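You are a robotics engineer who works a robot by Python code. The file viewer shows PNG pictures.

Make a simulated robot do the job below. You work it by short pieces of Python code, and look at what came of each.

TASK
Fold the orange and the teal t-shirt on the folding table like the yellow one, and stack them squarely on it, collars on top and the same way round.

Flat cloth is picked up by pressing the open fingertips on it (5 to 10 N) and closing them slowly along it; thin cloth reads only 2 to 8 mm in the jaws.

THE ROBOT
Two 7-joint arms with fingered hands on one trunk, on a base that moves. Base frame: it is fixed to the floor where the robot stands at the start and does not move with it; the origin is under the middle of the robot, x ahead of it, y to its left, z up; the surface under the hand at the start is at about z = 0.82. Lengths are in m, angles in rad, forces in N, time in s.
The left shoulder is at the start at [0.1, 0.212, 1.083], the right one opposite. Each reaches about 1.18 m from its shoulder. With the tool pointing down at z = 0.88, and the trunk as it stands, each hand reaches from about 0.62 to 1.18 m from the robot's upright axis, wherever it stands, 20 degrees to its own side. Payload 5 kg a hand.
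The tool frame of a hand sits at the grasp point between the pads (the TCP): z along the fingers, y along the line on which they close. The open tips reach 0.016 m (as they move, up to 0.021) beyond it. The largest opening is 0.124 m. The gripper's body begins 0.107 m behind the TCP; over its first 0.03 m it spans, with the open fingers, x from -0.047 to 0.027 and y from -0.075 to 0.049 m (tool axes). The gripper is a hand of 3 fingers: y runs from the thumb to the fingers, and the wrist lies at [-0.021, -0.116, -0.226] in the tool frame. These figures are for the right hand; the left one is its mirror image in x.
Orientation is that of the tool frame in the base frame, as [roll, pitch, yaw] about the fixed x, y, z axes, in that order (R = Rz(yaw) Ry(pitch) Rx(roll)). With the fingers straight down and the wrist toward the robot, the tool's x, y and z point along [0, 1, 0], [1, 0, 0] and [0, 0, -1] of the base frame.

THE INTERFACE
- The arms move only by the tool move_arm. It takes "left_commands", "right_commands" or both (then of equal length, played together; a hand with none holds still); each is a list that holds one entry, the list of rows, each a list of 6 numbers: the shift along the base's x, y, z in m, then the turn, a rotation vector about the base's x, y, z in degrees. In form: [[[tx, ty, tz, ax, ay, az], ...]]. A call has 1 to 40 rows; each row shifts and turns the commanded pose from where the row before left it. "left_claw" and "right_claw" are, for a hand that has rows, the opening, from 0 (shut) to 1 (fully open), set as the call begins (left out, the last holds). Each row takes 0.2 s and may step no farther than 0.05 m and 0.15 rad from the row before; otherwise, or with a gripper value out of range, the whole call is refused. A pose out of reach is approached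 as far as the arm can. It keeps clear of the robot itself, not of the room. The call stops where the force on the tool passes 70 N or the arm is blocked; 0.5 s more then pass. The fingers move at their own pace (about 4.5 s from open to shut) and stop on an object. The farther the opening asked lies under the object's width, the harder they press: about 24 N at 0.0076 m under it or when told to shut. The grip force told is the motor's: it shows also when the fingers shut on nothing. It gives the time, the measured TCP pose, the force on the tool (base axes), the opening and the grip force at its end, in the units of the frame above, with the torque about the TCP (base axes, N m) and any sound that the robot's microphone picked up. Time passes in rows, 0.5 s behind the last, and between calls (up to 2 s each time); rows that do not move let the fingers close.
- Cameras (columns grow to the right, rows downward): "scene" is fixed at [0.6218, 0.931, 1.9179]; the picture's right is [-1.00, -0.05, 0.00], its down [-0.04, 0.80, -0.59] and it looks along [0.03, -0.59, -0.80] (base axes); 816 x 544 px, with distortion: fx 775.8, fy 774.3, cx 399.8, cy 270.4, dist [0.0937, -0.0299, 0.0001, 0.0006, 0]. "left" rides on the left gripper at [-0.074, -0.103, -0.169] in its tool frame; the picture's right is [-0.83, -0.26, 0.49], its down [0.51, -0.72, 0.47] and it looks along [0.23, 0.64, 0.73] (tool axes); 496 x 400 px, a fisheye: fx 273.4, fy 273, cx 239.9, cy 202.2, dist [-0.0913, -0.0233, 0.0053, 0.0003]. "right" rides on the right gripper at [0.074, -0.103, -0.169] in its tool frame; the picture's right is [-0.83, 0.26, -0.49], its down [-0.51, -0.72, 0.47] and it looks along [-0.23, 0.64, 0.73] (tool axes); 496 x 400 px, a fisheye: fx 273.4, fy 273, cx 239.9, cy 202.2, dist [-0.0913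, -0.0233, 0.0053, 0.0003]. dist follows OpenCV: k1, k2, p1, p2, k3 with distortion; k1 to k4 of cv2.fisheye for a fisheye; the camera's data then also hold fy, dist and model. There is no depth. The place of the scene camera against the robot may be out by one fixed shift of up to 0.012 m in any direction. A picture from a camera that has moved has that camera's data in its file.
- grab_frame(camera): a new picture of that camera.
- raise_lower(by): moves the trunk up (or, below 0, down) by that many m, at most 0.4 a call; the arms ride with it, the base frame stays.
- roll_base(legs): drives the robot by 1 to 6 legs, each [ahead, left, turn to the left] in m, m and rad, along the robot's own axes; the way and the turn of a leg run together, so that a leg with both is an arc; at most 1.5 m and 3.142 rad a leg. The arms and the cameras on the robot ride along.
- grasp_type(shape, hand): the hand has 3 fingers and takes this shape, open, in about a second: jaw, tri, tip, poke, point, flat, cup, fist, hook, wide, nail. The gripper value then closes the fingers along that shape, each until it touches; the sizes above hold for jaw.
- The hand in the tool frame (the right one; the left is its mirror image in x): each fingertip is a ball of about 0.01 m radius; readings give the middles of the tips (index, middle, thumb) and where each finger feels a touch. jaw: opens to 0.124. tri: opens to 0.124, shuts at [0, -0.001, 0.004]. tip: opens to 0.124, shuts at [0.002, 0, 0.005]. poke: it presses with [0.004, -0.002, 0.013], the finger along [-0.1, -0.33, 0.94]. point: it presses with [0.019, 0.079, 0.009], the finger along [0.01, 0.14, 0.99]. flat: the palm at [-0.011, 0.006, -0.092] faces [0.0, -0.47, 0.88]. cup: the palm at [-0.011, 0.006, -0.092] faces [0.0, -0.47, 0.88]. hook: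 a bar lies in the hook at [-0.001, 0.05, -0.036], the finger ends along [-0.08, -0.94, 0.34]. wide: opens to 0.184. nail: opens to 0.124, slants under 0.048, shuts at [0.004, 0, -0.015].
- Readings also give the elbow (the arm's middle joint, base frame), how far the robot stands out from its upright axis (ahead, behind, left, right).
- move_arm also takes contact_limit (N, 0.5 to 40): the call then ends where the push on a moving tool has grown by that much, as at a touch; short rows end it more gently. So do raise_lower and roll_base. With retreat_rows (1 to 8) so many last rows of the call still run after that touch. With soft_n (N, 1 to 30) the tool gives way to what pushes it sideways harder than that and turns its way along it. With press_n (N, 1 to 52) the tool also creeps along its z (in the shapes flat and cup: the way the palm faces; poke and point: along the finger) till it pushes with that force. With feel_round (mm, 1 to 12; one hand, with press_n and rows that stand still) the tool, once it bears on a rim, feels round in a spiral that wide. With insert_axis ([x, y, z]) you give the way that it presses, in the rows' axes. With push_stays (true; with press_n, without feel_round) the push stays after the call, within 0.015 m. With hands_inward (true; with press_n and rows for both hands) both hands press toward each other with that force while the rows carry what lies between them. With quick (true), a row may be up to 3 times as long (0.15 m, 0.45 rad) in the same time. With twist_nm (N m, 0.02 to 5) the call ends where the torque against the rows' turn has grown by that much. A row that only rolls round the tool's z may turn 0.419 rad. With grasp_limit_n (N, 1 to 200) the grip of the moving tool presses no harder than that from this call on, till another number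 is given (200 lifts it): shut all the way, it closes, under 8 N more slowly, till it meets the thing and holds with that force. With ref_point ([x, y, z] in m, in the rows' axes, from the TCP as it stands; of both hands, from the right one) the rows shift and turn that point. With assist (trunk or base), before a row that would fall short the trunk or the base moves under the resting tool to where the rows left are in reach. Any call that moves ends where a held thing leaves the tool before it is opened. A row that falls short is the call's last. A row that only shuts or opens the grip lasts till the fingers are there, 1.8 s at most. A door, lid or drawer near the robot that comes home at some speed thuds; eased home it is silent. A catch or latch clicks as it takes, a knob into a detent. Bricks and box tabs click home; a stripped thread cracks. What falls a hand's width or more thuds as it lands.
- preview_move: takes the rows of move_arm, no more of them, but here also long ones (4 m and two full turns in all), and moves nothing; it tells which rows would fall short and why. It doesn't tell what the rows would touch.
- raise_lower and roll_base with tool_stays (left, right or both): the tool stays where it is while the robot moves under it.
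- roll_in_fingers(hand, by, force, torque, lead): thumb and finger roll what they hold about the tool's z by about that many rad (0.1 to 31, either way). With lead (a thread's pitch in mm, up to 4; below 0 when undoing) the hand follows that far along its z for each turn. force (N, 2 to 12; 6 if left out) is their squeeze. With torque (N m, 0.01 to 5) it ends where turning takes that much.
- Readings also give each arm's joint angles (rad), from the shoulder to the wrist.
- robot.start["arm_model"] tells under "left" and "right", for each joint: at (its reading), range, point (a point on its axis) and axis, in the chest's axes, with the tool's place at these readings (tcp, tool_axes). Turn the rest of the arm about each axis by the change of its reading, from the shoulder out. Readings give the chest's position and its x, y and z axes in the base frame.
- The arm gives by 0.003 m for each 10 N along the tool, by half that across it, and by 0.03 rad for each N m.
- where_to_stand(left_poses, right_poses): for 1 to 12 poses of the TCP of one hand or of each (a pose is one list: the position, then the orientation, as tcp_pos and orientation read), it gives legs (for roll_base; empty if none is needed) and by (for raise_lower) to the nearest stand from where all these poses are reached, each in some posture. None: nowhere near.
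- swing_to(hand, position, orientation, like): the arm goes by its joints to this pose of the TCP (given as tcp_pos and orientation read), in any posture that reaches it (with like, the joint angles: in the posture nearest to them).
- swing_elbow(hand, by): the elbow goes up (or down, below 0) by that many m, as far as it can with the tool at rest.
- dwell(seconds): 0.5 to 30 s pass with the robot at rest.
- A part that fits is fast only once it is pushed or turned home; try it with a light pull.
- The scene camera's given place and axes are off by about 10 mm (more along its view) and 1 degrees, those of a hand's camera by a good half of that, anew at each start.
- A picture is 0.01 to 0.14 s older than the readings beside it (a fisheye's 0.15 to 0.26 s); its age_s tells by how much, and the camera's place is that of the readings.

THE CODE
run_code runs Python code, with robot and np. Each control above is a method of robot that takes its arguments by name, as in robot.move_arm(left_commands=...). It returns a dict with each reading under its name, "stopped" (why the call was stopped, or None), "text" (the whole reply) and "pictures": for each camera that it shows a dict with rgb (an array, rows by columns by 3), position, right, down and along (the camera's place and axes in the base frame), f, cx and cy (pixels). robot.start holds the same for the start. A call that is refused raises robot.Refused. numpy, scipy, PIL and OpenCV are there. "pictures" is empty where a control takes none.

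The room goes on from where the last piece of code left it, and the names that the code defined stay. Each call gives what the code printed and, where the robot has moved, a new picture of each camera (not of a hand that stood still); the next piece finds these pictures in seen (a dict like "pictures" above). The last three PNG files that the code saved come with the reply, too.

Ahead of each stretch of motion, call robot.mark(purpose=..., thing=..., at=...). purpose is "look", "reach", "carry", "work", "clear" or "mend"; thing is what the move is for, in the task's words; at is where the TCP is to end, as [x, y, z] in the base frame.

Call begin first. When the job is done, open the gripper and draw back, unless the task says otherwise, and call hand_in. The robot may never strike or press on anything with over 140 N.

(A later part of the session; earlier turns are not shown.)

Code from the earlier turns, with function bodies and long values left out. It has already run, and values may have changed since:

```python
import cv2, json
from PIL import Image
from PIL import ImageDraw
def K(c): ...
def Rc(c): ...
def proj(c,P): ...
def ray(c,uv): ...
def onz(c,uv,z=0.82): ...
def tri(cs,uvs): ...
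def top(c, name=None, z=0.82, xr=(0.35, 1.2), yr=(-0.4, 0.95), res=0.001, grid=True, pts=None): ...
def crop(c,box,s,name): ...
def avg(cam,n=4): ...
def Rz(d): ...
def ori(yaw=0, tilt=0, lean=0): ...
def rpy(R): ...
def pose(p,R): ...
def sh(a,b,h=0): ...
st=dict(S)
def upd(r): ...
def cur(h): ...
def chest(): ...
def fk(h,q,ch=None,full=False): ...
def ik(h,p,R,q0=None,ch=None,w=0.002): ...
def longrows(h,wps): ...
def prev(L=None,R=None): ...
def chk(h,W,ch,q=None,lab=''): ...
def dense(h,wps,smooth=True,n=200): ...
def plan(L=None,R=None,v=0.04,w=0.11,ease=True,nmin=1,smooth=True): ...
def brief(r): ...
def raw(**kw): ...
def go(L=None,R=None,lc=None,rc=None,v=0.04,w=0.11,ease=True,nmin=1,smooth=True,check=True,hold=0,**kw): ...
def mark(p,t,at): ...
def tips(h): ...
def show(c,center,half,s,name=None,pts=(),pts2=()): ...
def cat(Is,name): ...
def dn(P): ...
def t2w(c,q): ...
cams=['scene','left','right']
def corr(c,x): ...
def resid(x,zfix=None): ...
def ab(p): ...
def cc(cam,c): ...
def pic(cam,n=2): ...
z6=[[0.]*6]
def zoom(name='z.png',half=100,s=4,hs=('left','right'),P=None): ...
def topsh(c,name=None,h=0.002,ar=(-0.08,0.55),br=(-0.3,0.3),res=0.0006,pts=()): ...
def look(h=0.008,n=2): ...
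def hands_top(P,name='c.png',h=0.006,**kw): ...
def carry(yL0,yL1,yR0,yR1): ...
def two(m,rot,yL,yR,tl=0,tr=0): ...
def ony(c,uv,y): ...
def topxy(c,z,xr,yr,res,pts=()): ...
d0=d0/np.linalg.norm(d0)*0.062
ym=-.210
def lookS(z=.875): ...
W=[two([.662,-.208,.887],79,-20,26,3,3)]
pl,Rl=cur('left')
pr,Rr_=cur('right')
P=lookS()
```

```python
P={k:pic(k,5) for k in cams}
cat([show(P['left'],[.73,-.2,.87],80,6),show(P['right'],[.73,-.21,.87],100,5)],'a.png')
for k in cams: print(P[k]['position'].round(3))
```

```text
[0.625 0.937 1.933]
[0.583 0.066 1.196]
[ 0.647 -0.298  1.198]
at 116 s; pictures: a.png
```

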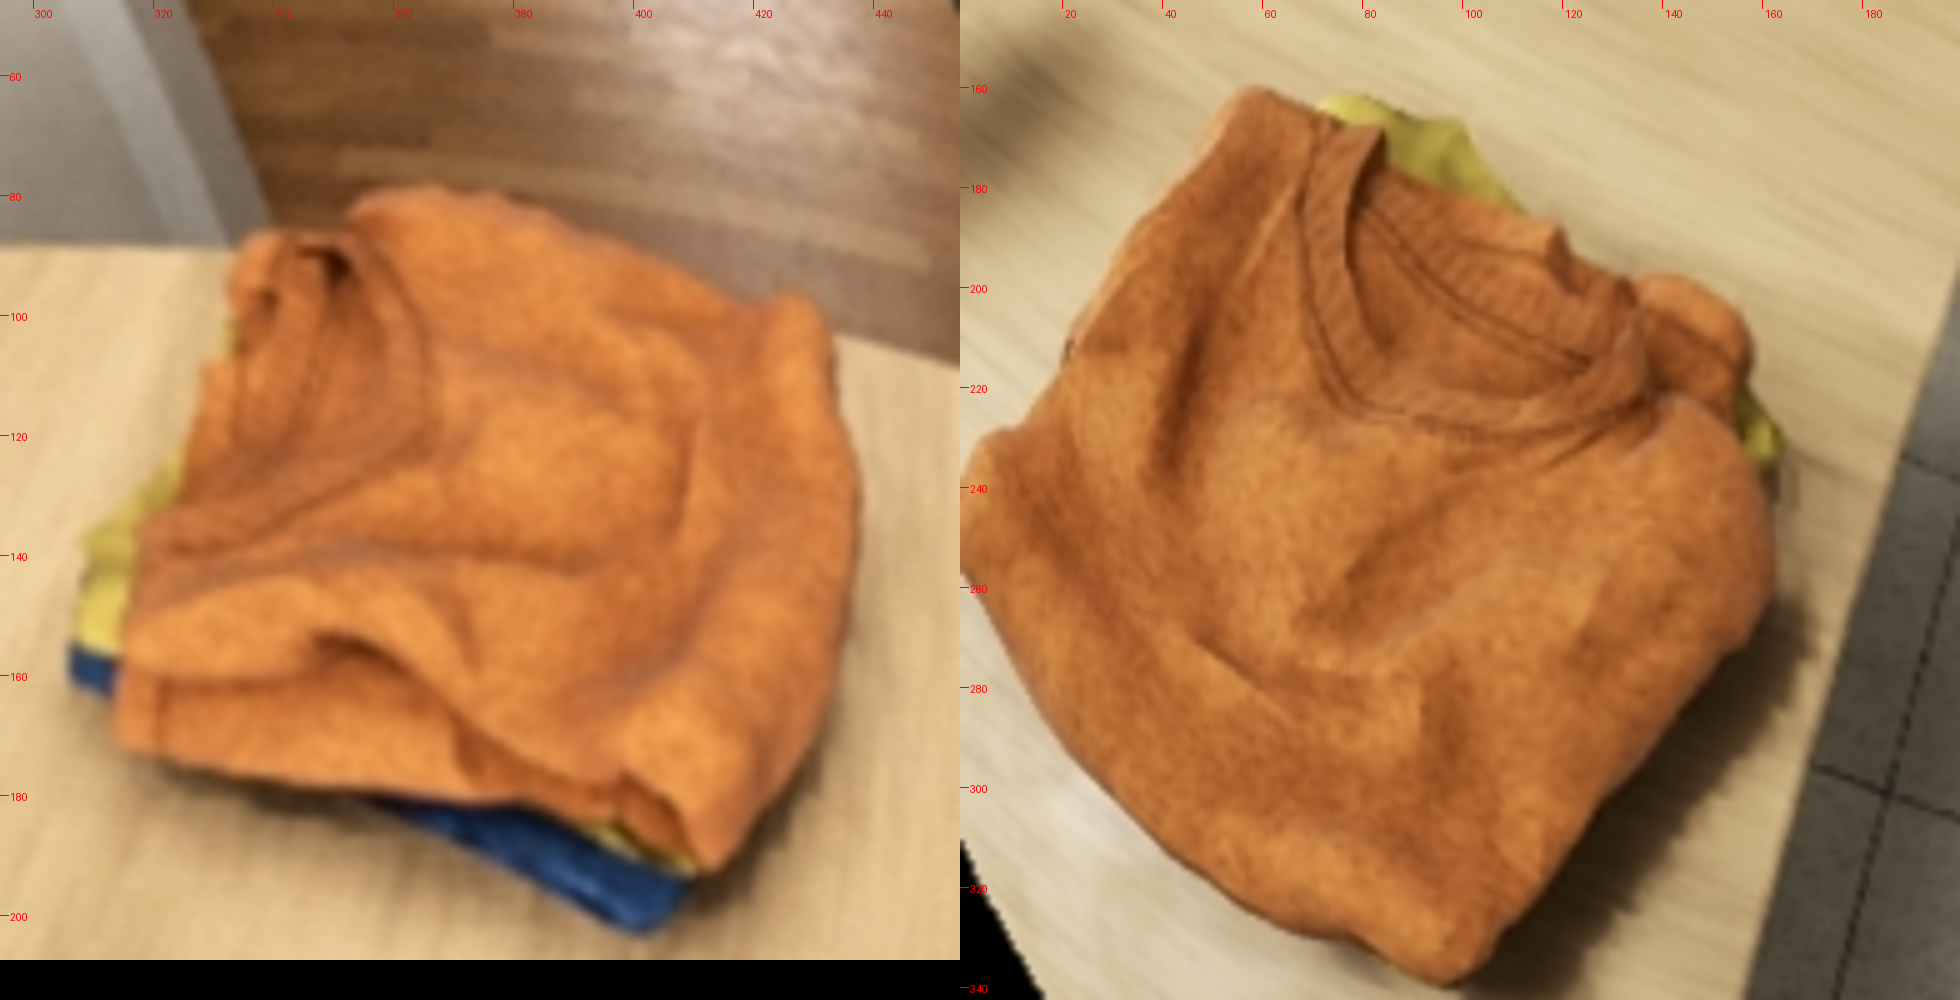

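```python
s,l,rr=P['scene'],P['left'],P['right']
for n,cs,uv in (('hem L corner',[s,l],[(333.5,168.5),(314.5,171.5)]),('hem seam L',[s,l],[(340.5,167),(321.5,173.5)]),
 ('near R corner',[l,rr],[(428,97),(98,338)]),('neck L',[s,l,rr],[(326.5,142),(317,135.5),(84,169)]),('neck R',[s,l,rr],[(343,93),(347,89),(133,199)]),
 ('hem R lump',[s,l,rr],[(323,95),(336,89),(150,202)]),('near L corner',[s,l],[(421,154),(412,192)]),('R shoulder',[s,l,rr],[(341,85),(354,82),(143,222)]),('crease',[l,rr],[(410,120),(64,285)])):
    p,e=tri(cs,uv);print(n,p.round(3),e)
for z in (.87,.885): print(onz(rr,[(162,255),(155,271),(127,305)],z).round(3))
```

```text
hem L corner [ 0.802 -0.095  0.85 ] [0.0018, 0.0018]
hem seam L [ 0.788 -0.096  0.853] [0.0027, 0.0027]
near R corner [ 0.648 -0.296  0.893] [0.002, 0.002]
neck L [ 0.822 -0.15   0.87 ] [0.0027, 0.0009, 0.0035]
neck R [ 0.8   -0.245  0.909] [0.0071, 0.0066, 0.0126]
hem R lump [ 0.837 -0.262  0.884] [0.0021, 0.0042, 0.0035]
near L corner [ 0.634 -0.111  0.879] [0.002, 0.002]
R shoulder [ 0.798 -0.273  0.901] [0.0025, 0.0042, 0.0023]
crease [ 0.674 -0.232  0.883] [0.0004, 0.0004]
[[ 0.792 -0.315  0.87 ]
 [ 0.767 -0.317  0.87 ]
 [ 0.707 -0.308  0.87 ]]
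[[ 0.786 -0.314  0.885]
 [ 0.762 -0.317  0.885]
 [ 0.704 -0.308  0.885]]
at 116 s; pictures: none, as the robot has not moved
```

```python
mark('mend','orange t-shirt',[.76,-.106,.853])
A=np.array
r=go(L=[(A([.755,-.045,.90]),ori(-8)),(A([.76,-.066,.853]),ori(-4))],R=[(A([.75,-.355,.92]),ori(4)),(A([.75,-.345,.877]),ori(4))])
r=go(L=[(A([.762,-.106,.854]),ori(-4))],R=[(A([.752,-.303,.877]),ori(4))],v=0.008)
mark('clear','orange t-shirt',[.74,.10,1.0])
r=go(L=[(A([.76,-.075,.86]),ori(-4)),(A([.75,-.02,.94]),ori(-10)),(A([.72,.20,1.03]),ori(-15))],R=[(A([.75,-.335,.885]),ori(4)),(A([.75,-.35,.96]),ori(4)),(A([.76,-.33,1.04]),ori(10))])
P=lookS(.875)
```

```text
rows 9
t 117.9 stopped None
  left [0.7607, -0.0668, 0.8529] F [-0.1, 0.1, 0.1] w 0.0377 gf 0.1 q [1.723, 0.412, -1.67, 1.679, 0.67, -1.237, 1.401] el [0.4981, 0.37, 1.163]
  right [0.7501, -0.3448, 0.8771] F [0.1, 0.2, 0.0] w 0.04 gf 0.0 q [1.826, 1.119, -1.761, 1.815, 0.89, -0.808, 0.937] el [0.298, -0.6272, 1.2382]
   | left joints allow a turn about the tool's z of: [3.665, -2.094]
   | right joints allow a turn about the tool's z of: [2.443, -3.491]
rows 8
t 119.9 stopped None
  left [0.762, -0.1055, 0.8542] F [0.8, 1.3, -0.1] w 0.0377 gf 0.1 q [1.721, 0.335, -1.669, 1.63, 0.661, -1.257, 1.421] el [0.5081, 0.3359, 1.1599]
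  right [0.7524, -0.3029, 0.8768] F [0.2, -0.4, 0.5] w 0.032 gf 3.0 q [1.827, 1.059, -1.766, 1.836, 0.845, -0.853, 1.023] el [0.3212, -0.612, 1.235]
   | left joints allow a turn about the tool's z of: [3.665, -2.094]
   | right joints allow a turn about the tool's z of: [2.269, -3.491]
rows 12
t 123.1 stopped None
  left [0.7205, 0.2002, 1.0306] F [0.0, 0.2, 0.2] w 0.0385 gf 0.0 q [1.95, 1.021, -1.59, 2.011, 1.068, -1.07, 0.855] el [0.342, 0.601, 1.272]
  right [0.7599, -0.3306, 1.0403] F [0.3, 0.1, 0.1] w 0.0387 gf 0.0 q [2.059, 1.141, -1.702, 1.855, 1.203, -0.967, 0.675] el [0.292, -0.632, 1.2938]
   | left joints allow a turn about the tool's z of: [3.491, -2.269]
   | right joints allow a turn about the tool's z of: [2.443, -3.316]
at 123 s; pictures: scene, right, left, a.png, c.png, b.png
```

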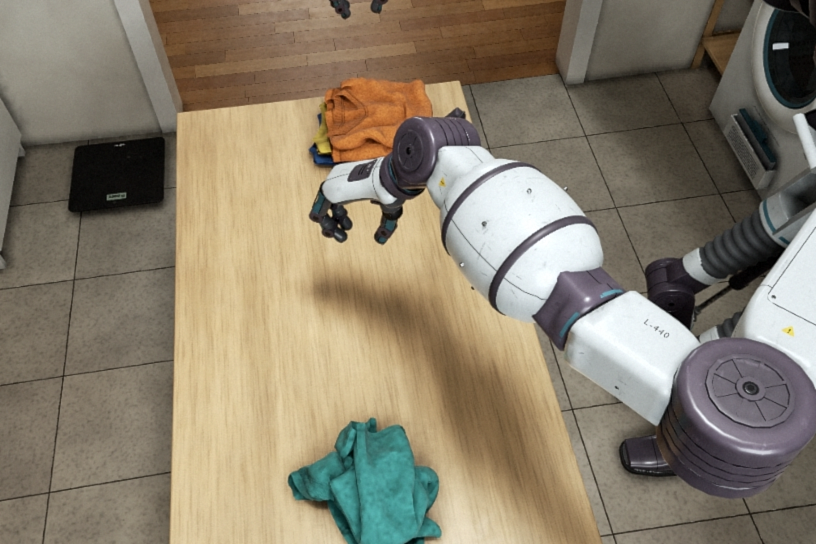

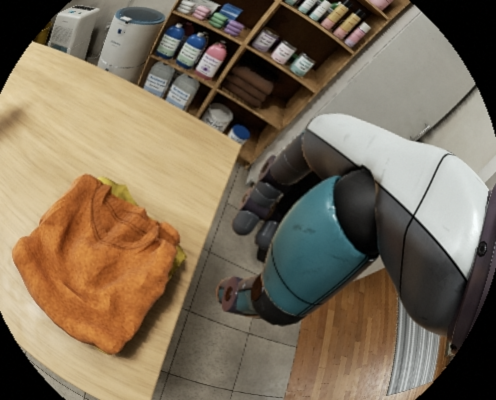

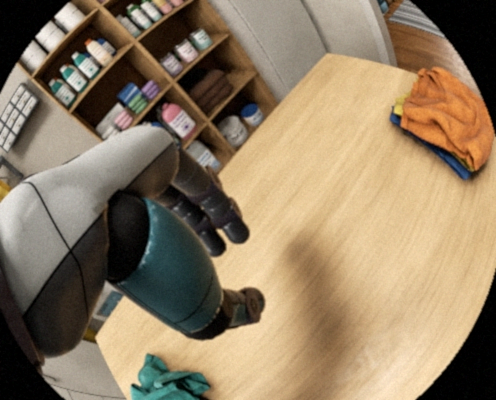

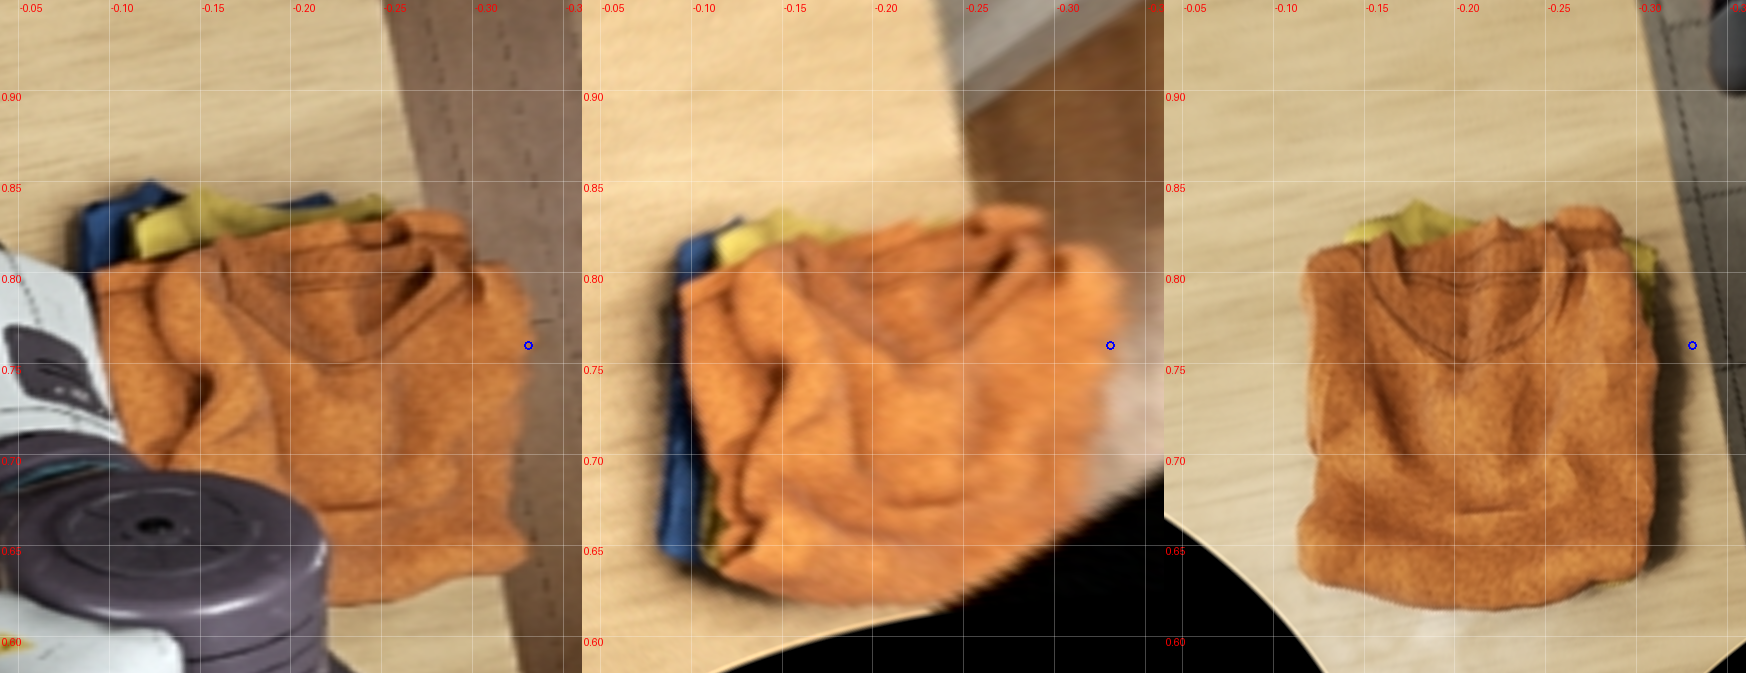

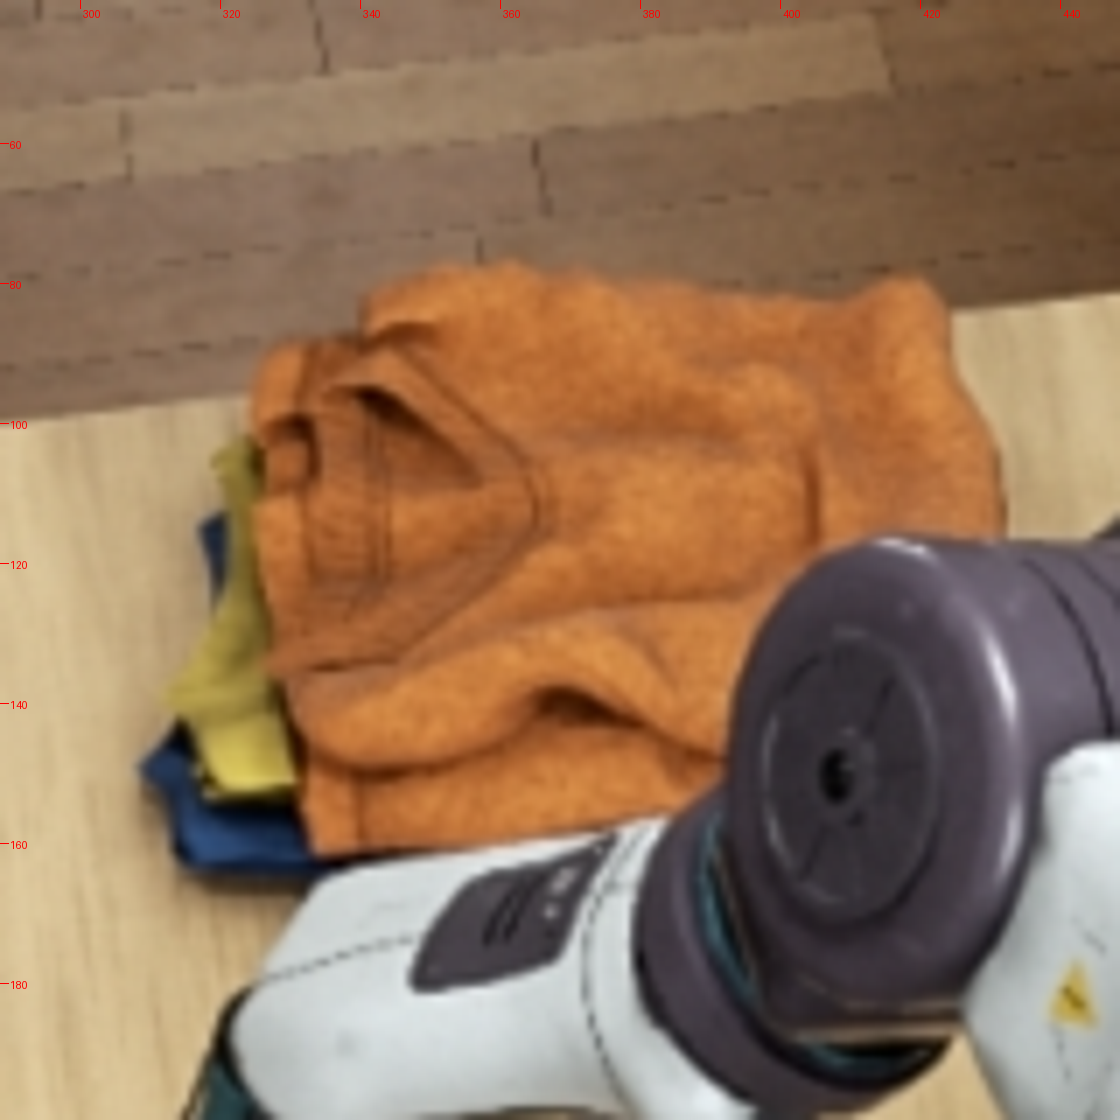

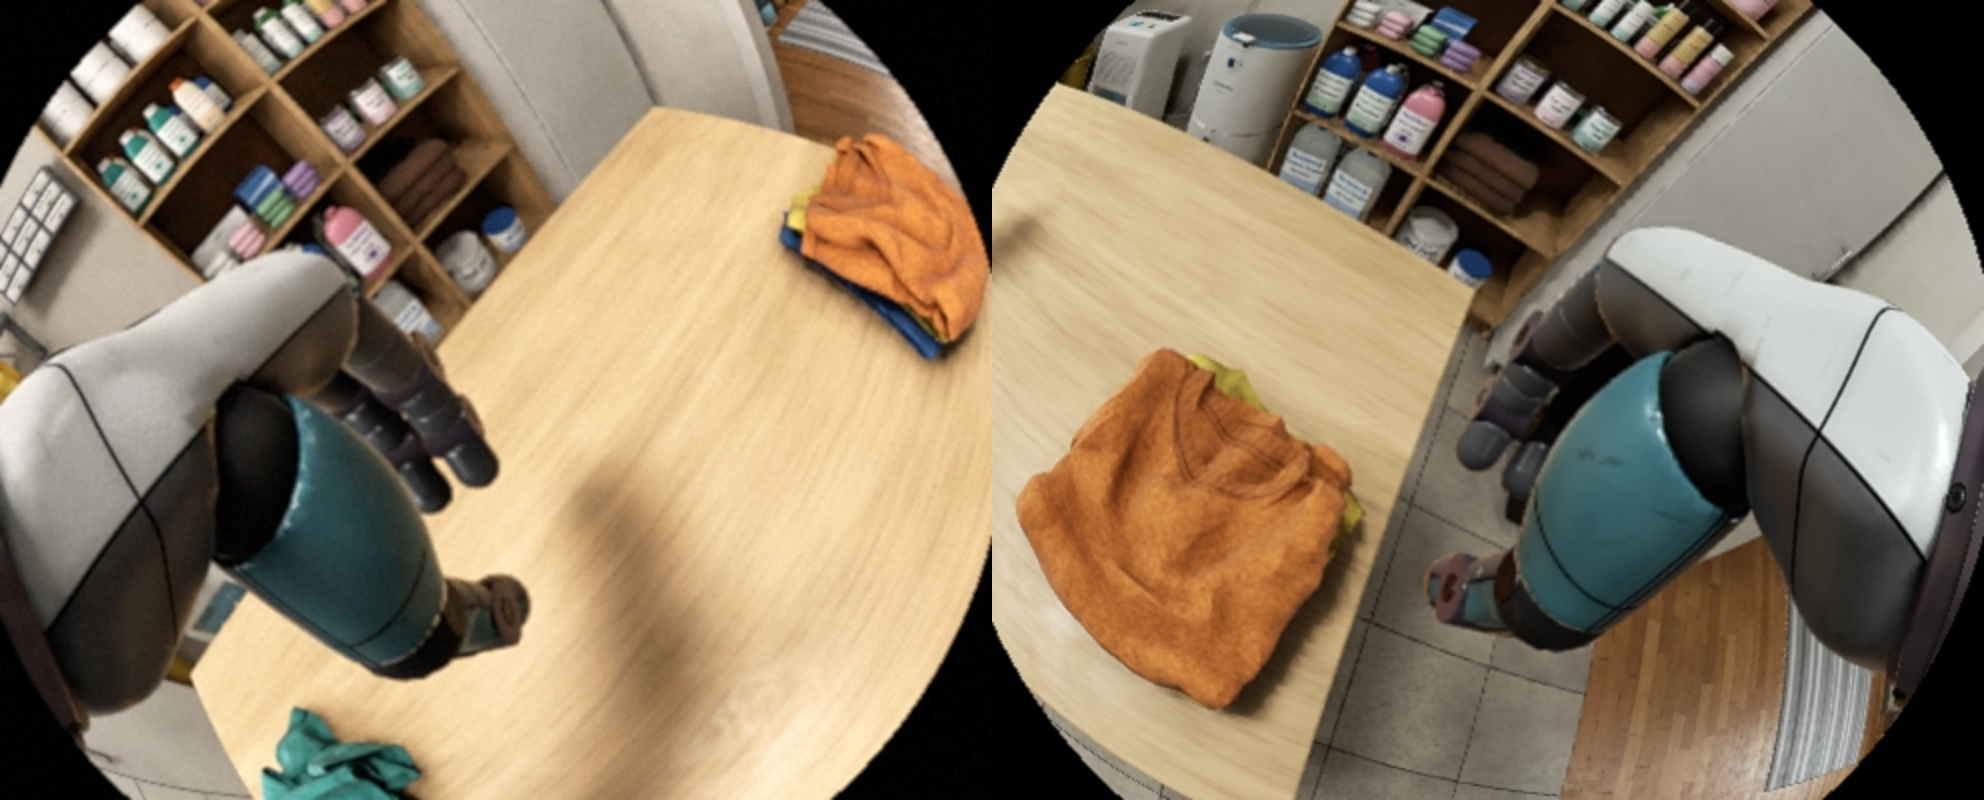

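```python
mark('reach','teal t-shirt',[.72,.63,1.0])
r=go(L=[(A([.72,.42,1.05]),ori(-15)),(A([.72,.635,.99]),ori(-15))],R=[(A([.77,0.0,1.06]),ori(30)),(A([.76,.33,.96]),ori(50))],v=.048)
P={k:pic(k,5) for k in cams}
def enh(I,g=1.0):
    a=np.array(I).astype(np.uint8);lab=cv2.cvtColor(a,cv2.COLOR_RGB2LAB)
    lab[...,0]=cv2.createCLAHE(2.5,(4,4)).apply(lab[...,0]);return Image.fromarray(cv2.cvtColor(lab,cv2.COLOR_LAB2RGB))
hc=[.70,.52,.85]
enh(show(P['left'],hc,125,5)).save('a.png');enh(show(P['right'],hc,110,5)).save('b.png');enh(show(P['scene'],hc,90,6)).save('c.png')
```

```text
rows 17
t 127.0 stopped None
  left [0.7191, 0.6348, 0.989] F [0.0, 0.1, -0.2] w 0.0385 gf 0.0 q [1.854, 1.407, -1.567, 1.47, 1.726, -0.827, -0.276] el [0.174, 0.6779, 1.2681]
  right [0.7601, 0.3303, 0.9592] F [0.1, -0.1, -0.1] w 0.0387 gf 0.1 q [1.902, 0.003, -1.681, 1.264, 1.23, -0.866, 0.52] el [0.5379, -0.1781, 1.243]
   | left joints allow a turn about the tool's z of: [2.443, -3.316]
   | right joints allow a turn about the tool's z of: [1.745, -1.396]
at 127 s; pictures: scene, right, left, a.png, b.png, c.png
```

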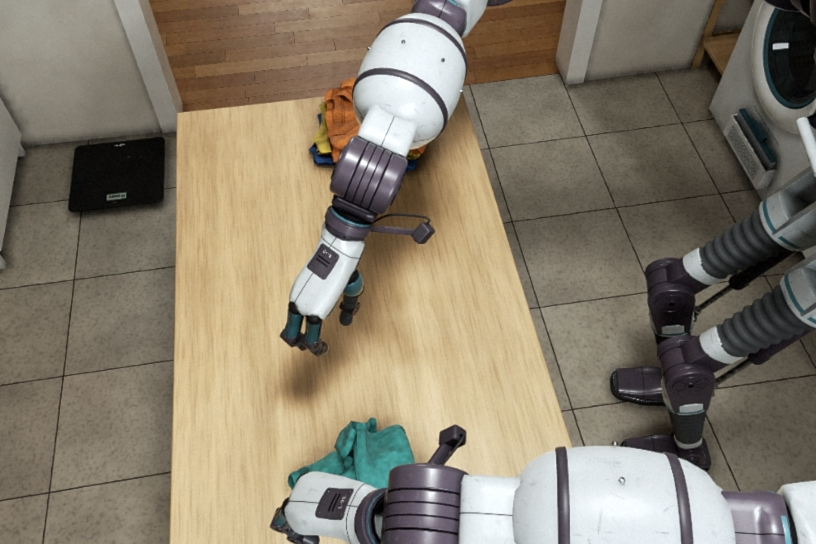

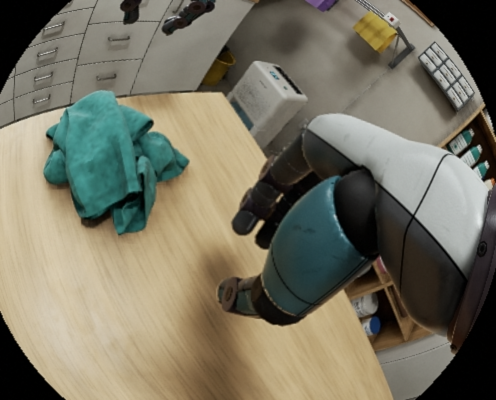

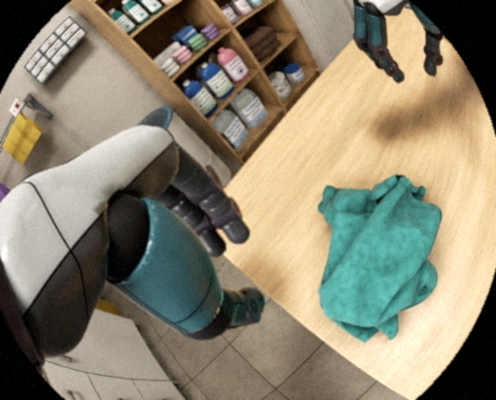

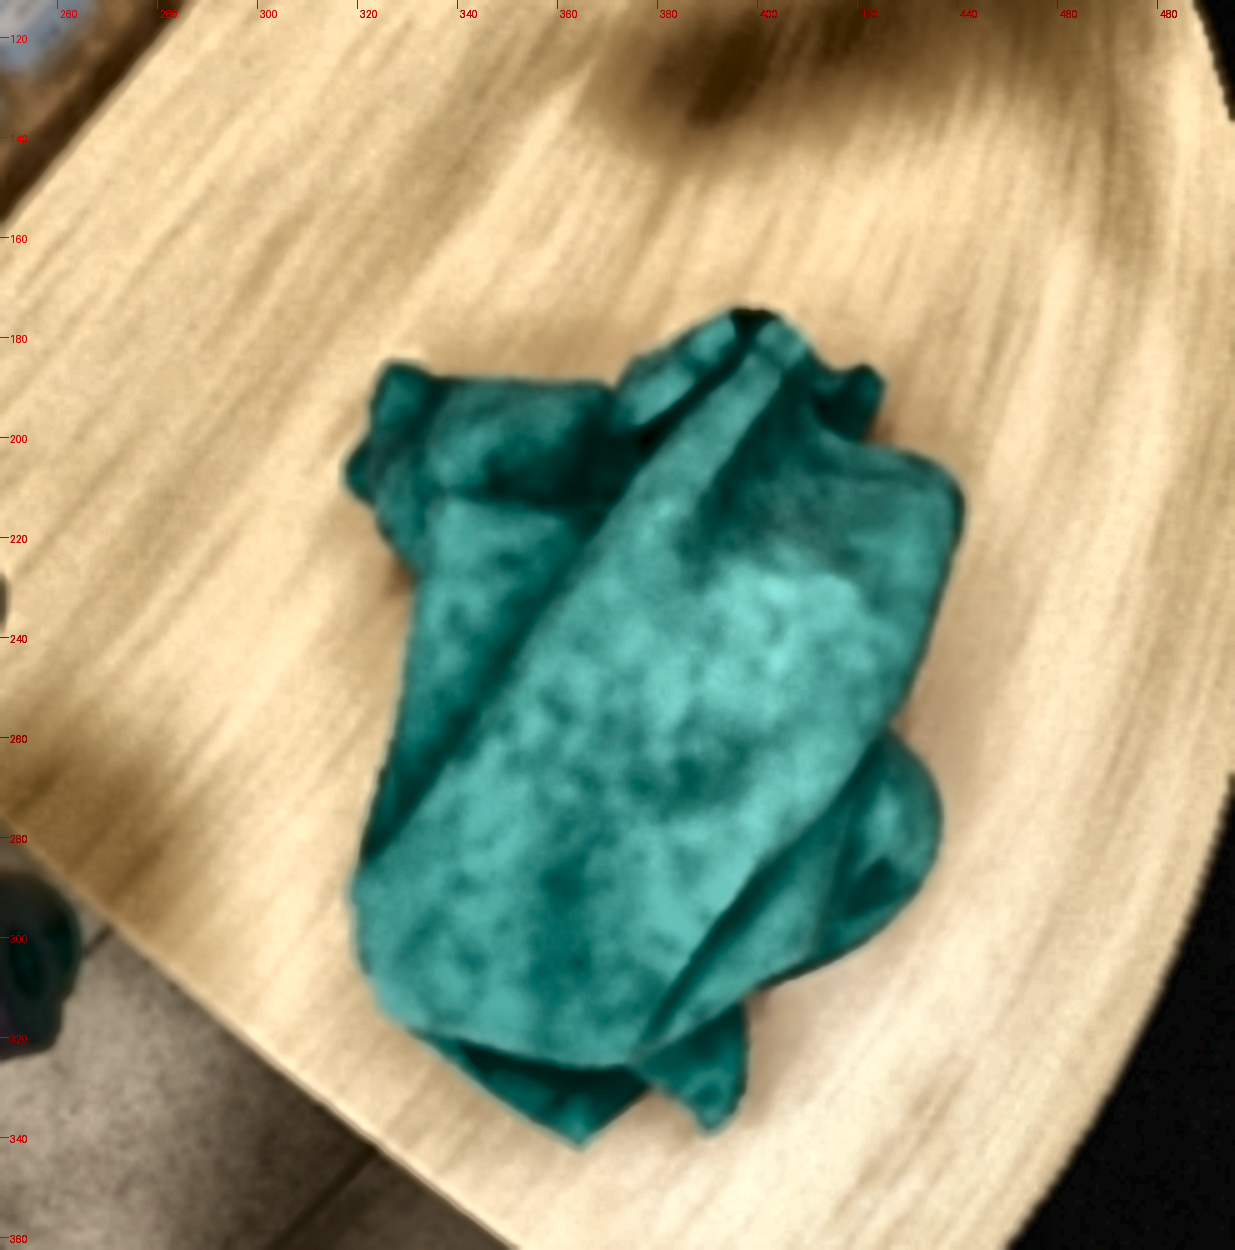

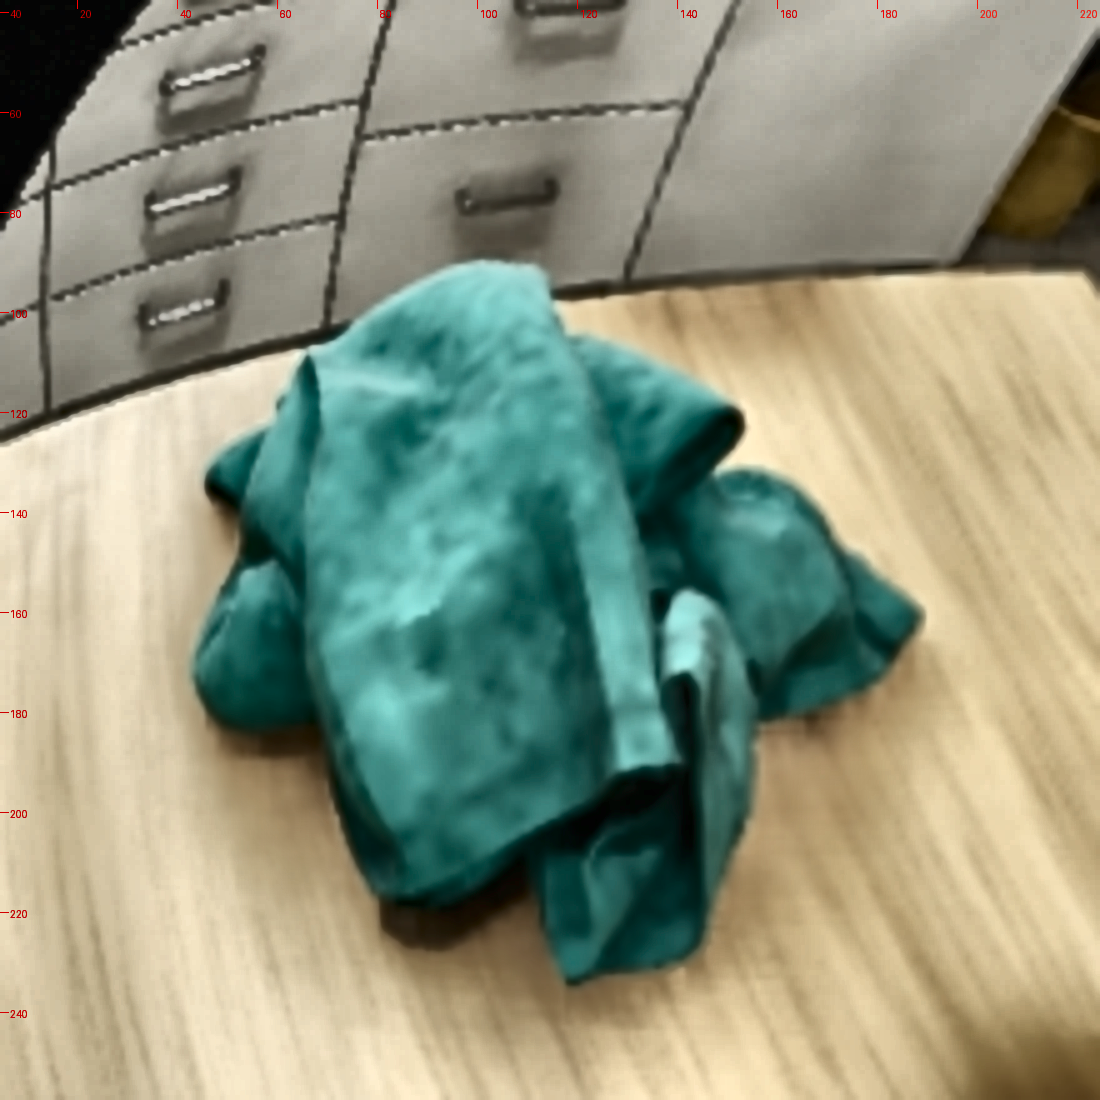

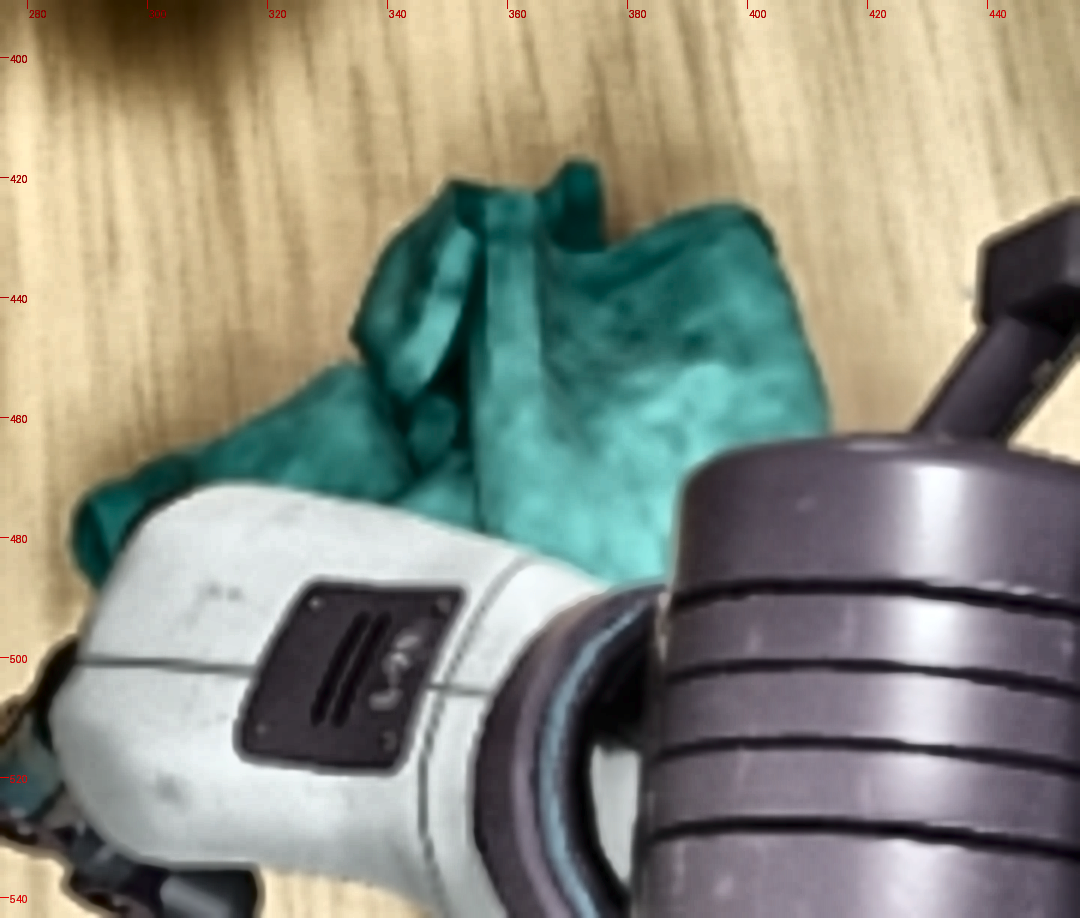

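```python
P={k:pic(k,10) for k in cams}
def tz(c,center,half,s,lo=10,hi=175,**kw):
    c2=dict(c);a=c['rgb'].astype(float);g=np.clip((a[...,1]-lo)/(hi-lo),0,1)**0.75*255
    m=(a[...,1]>a[...,0]*1.25)
    o=np.where(m[...,None],np.dstack([g*.8,g,g*.95]),a*.6);c2['rgb']=o.astype(np.uint8);return show(c2,center,half,s,**kw)
q=[.71,.43,.85]
cat([tz(P['right'],q,55,8),tz(P['scene'],q,44,10)],'a.png')
s,l,rr=P['scene'],P['left'],P['right']
for n,cs,uv in (('near hem',[s,l,rr],[(398,426),(438,208),(84,217)]),('loop',[s,l,rr],[(361,423),(403,177),(132,191)]),('sharp',[s,l,rr],[(372,417),(423,187),(119,234)]),
  ('band top',[s,l,rr],[(343,459),(374,197),(142,156)]),('band end',[s,l,rr],[(353,429),(393,177),(140,172)]),('piece corner',[s,rr],[(351,421),(143,228)]),('sleeve tip',[l,rr],[(318,207),(189,161)])):
    p,e=tri(cs,uv);print(n,p.round(3),e)
```

```text
near hem [0.655 0.429 0.844] [0.0027, 0.0024, 0.005]
loop [0.712 0.442 0.874] [0.0009, 0.0038, 0.0036]
sharp [0.697 0.41  0.828] [0.0027, 0.0014, 0.0037]
band top [0.731 0.491 0.868] [0.0045, 0.0045, 0.0018]
band end [0.72  0.457 0.886] [0.0016, 0.001, 0.0024]
piece corner [0.729 0.415 0.824] [0.0026, 0.0026]
sleeve tip [0.826 0.53  0.799] [0.0075, 0.0075]
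at 127 s; pictures: a.png
```

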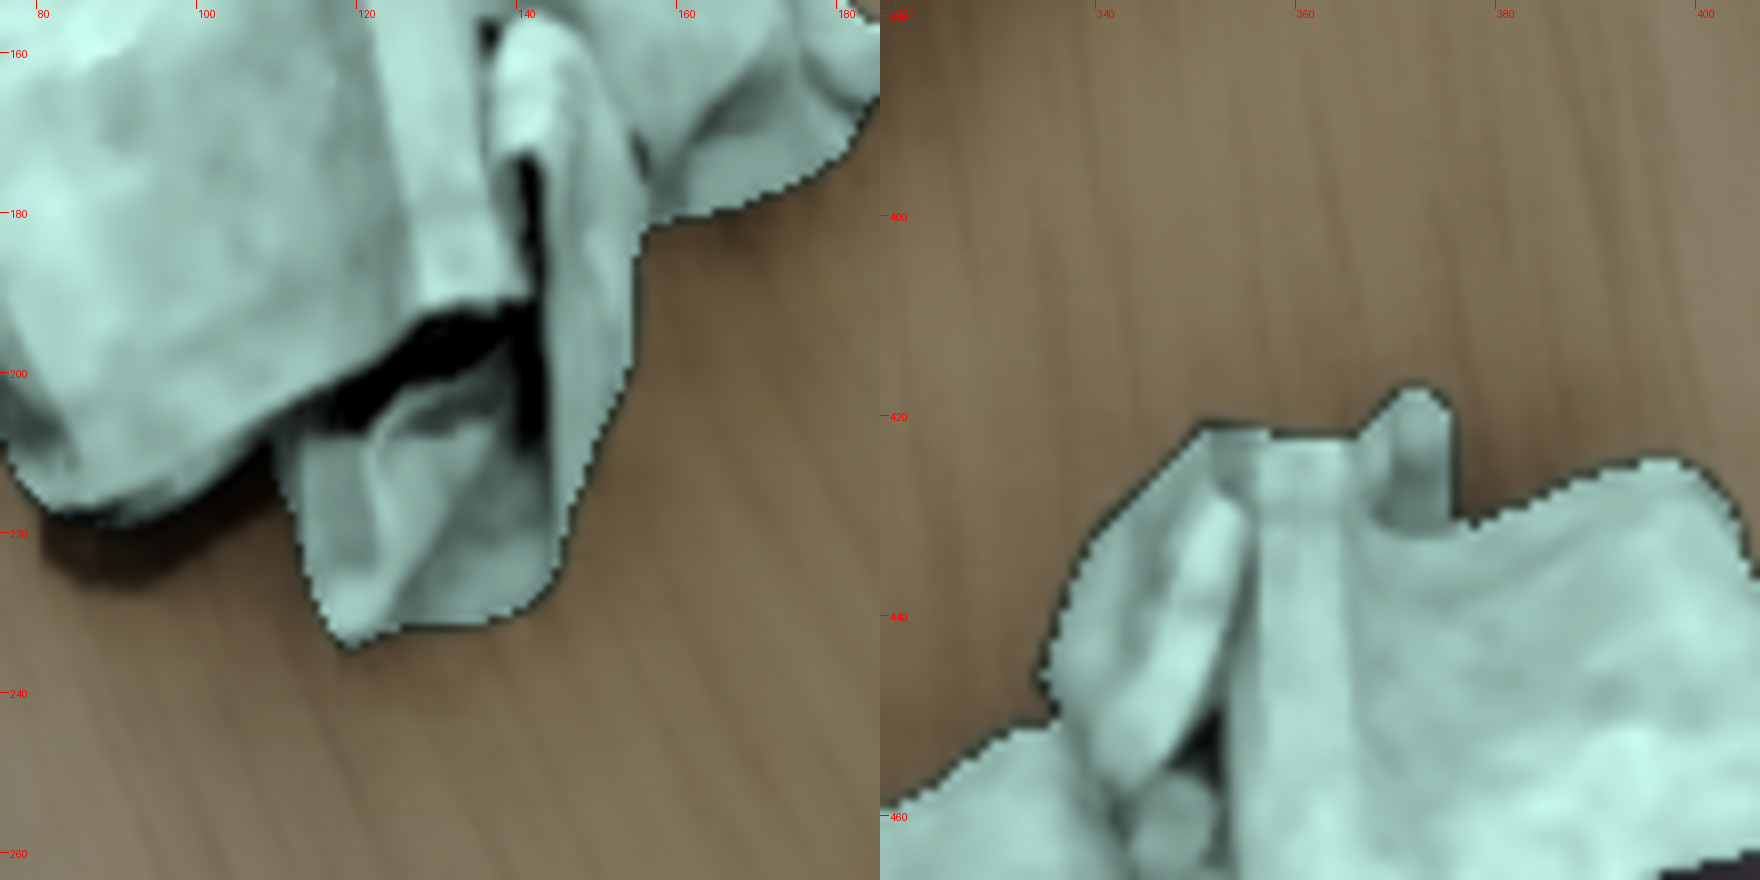

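```python
g=A([.662,.448,.84])
mark('reach','teal t-shirt',g)
r=go(R=[(g+[.01,-.02,.08],ori(22)),(g+[0,0,.003],ori(15))],rc=.3,v=.035)
r=raw(right_commands=[z6*3],press_n=5)
r=raw(right_commands=[z6*8],right_claw=0,press_n=5)
print(st['right_fingertips'])
if st['right_grip_force']>15:
    mark('work','teal t-shirt',g+[0,-.02,.1])
    r=go(R=[(g+[0.005,-.02,.11],ori(15))],v=.03)
P={k:pic(k,3) for k in cams}
cat([show(P['left'],[.68,.48,.88],130,4),show(P['right'],cur('right')[0],130,3)],'a.png')
```

```text
rows 9
t 129.3 stopped None
  left [0.7192, 0.6347, 0.9897] F [0.1, -0.2, 0.1] w 0.0385 gf 0.0 q [1.854, 1.405, -1.567, 1.47, 1.724, -0.827, -0.274] el [0.174, 0.6779, 1.2681]
  right [0.6617, 0.4482, 0.8437] F [0.2, -0.2, 0.8] w 0.0387 gf 0.0 q [1.593, -0.298, -1.604, 1.147, 0.576, -1.286, 1.318] el [0.4749, -0.0369, 1.114]
   | right joints allow a turn about the tool's z of: [0.349, -1.745]
t 130.4 stopped None
  left [0.7191, 0.6347, 0.9896] F [0.0, -0.2, 0.0] w 0.0385 gf 0.0 q [1.854, 1.405, -1.567, 1.47, 1.724, -0.827, -0.274] el [0.174, 0.6779, 1.2681]
  right [0.6617, 0.4479, 0.8409] F [0.3, -0.1, 1.1] w 0.0393 gf 0.1 q [1.592, -0.297, -1.606, 1.147, 0.572, -1.283, 1.319] el [0.4741, -0.0371, 1.113]
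   | left_mean force: [0.02, -0.11, 0.04]
   | right_mean force: [0.22, -0.14, 1.16]
   | right joints allow a turn about the tool's z of: [0.349, -1.745]
t 134.2 stopped None
  left [0.7189, 0.6345, 0.9899] F [-0.1, -0.1, 0.1] w 0.0385 gf 0.1 q [1.854, 1.405, -1.567, 1.47, 1.724, -0.827, -0.274] el [0.174, 0.6779, 1.2681]
  right [0.6619, 0.448, 0.8387] F [0.5, -0.9, 4.5] w 0.0 gf 23.8 q [1.587, -0.298, -1.606, 1.141, 0.569, -1.281, 1.318] el [0.4739, -0.0371, 1.111]
   | left_mean force: [0.03, -0.13, 0.0]
   | right_mean force: [0.88, -0.62, 4.71]
   | right joints allow a turn about the tool's z of: [0.349, -1.745]
[[0.0073, 0.0073, 0.0057], [-0.0154, 0.0064, 0.0057], [-0.0003, -0.0137, 0.004]]
rows 6
t 135.9 stopped None
  left [0.7193, 0.6349, 0.9897] F [0.0, 0.0, -0.1] w 0.0385 gf 0.0 q [1.855, 1.407, -1.566, 1.47, 1.724, -0.829, -0.274] el [0.1739, 0.6781, 1.2671]
  right [0.6664, 0.4275, 0.9473] F [0.2, 0.2, -0.3] w 0.0 gf 23.9 q [1.709, -0.244, -1.506, 1.285, 0.667, -1.424, 1.286] el [0.501, -0.061, 1.1622]
   | right joints allow a turn about the tool's z of: [0.524, -1.92]
at 140 s; pictures: scene, right, a.png
```

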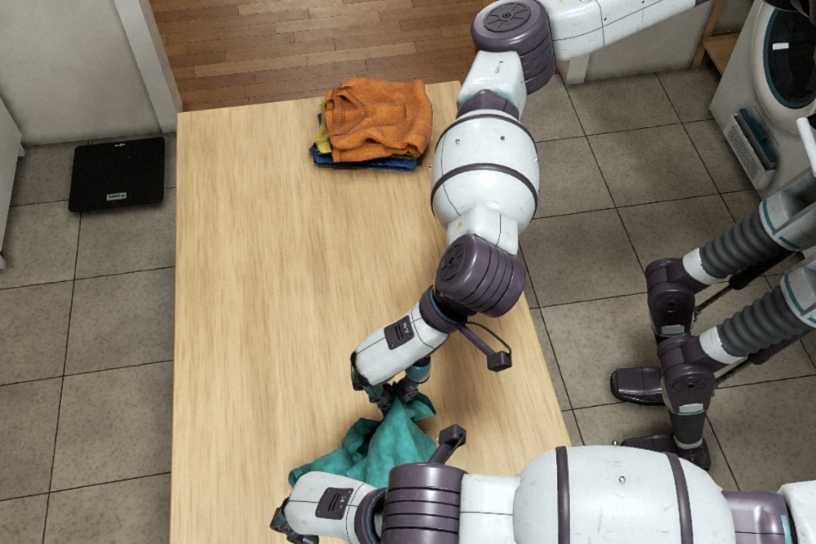

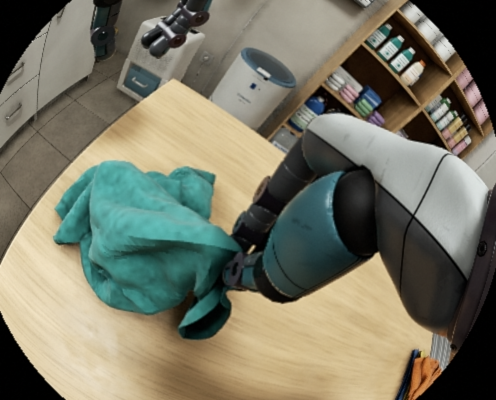

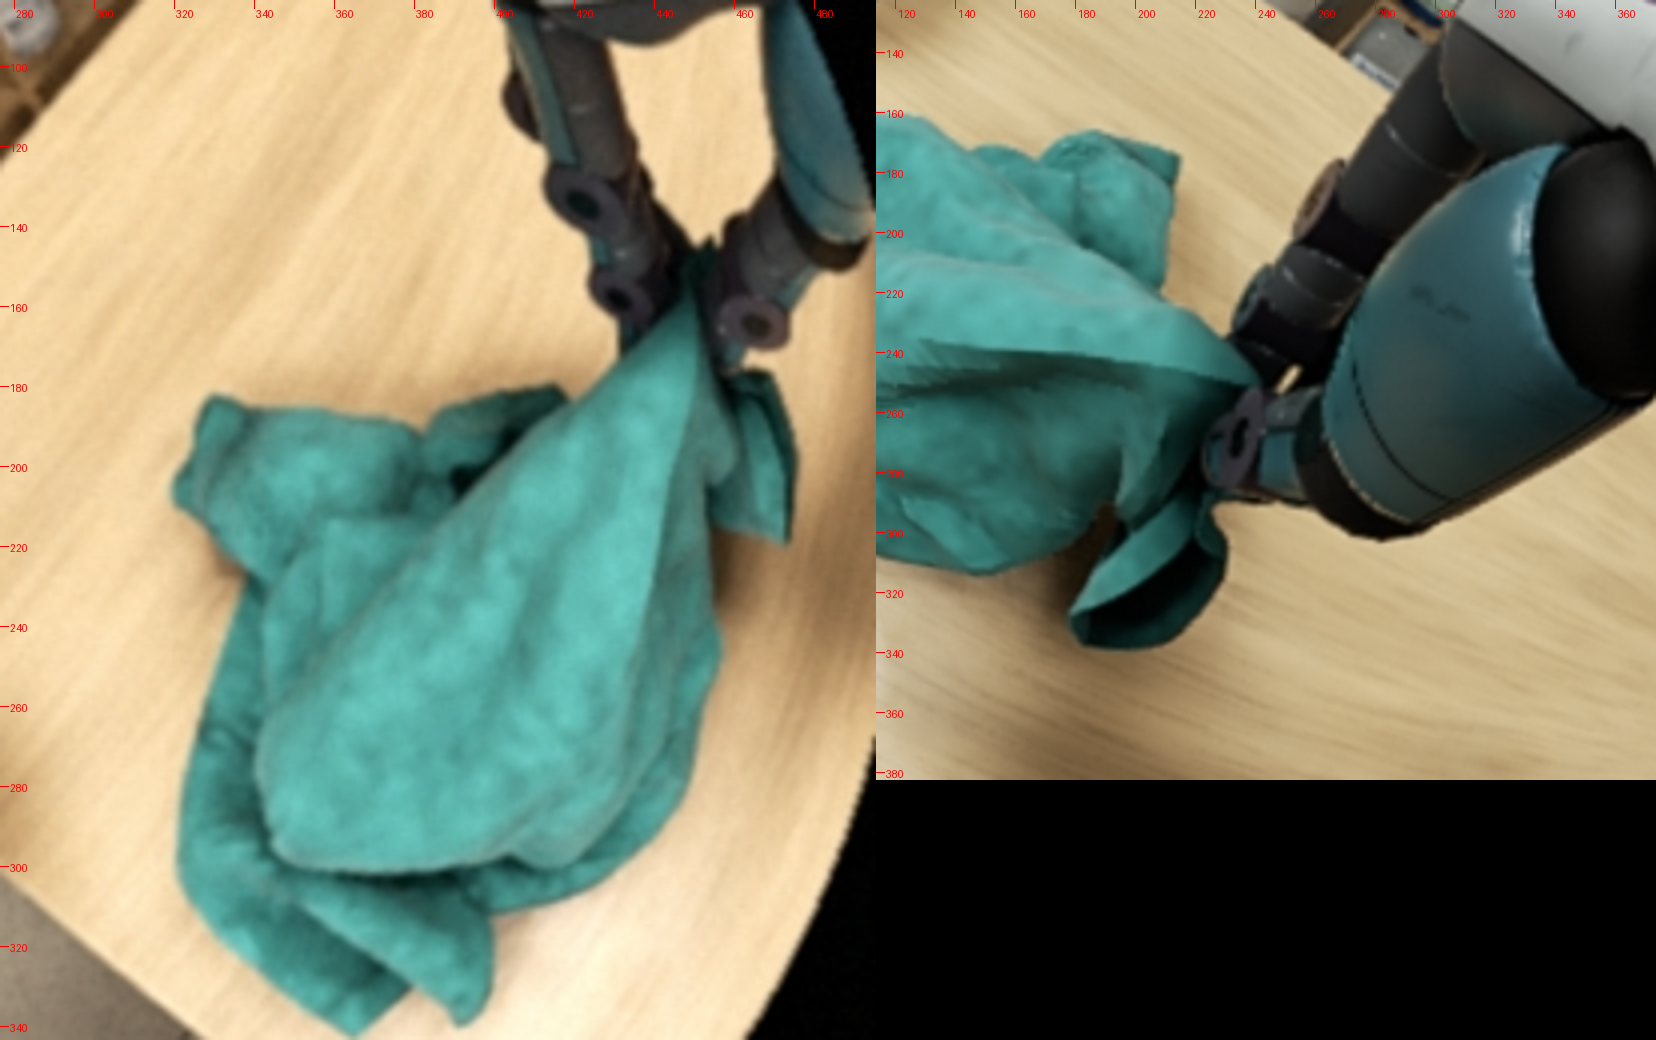

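```python
mark('work','teal t-shirt',[.76,.30,1.36])
Rw=[(A([.69,.42,1.12]),ori(20,12)),(A([.73,.38,1.28]),ori(25,28)),(A([.76,.30,1.36]),ori(30,40))]
Lw=[(A([.71,.65,1.04]),ori(-25,12)),(A([.70,.62,1.11]),ori(-42,30)),(A([.70,.55,1.16]),ori(-55,45))]
r=go(L=Lw,R=Rw,v=.04)
P={k:pic(k,4) for k in cams}
cat([Image.fromarray(P[k]['rgb']).resize((992,800),Image.BICUBIC) for k in('left','right')],'b.png')
show(P['scene'],[.76,.3,1.15],170,3,'a.png')
```

```text
rows 14
t 145.3 stopped None
  left [0.7004, 0.5504, 1.1597] F [-0.8, 0.2, -0.6] w 0.0385 gf 0.1 q [1.11, 1.422, -0.663, 1.381, 2.85, -1.061, -1.463] el [0.1419, 0.682, 1.2301]
  right [0.7603, 0.3003, 1.3601] F [0.3, -2.1, -1.3] w 0.0 gf 23.3 q [2.211, 0.199, -1.461, 1.716, 0.585, -1.073, 1.299] el [0.5221, -0.2709, 1.398]
   | left joints allow a turn about the tool's z of: [1.92, -0.349]
   | right joints allow a turn about the tool's z of: [2.094, -0.698]
at 149 s; pictures: scene, right, left, b.png, a.png
```

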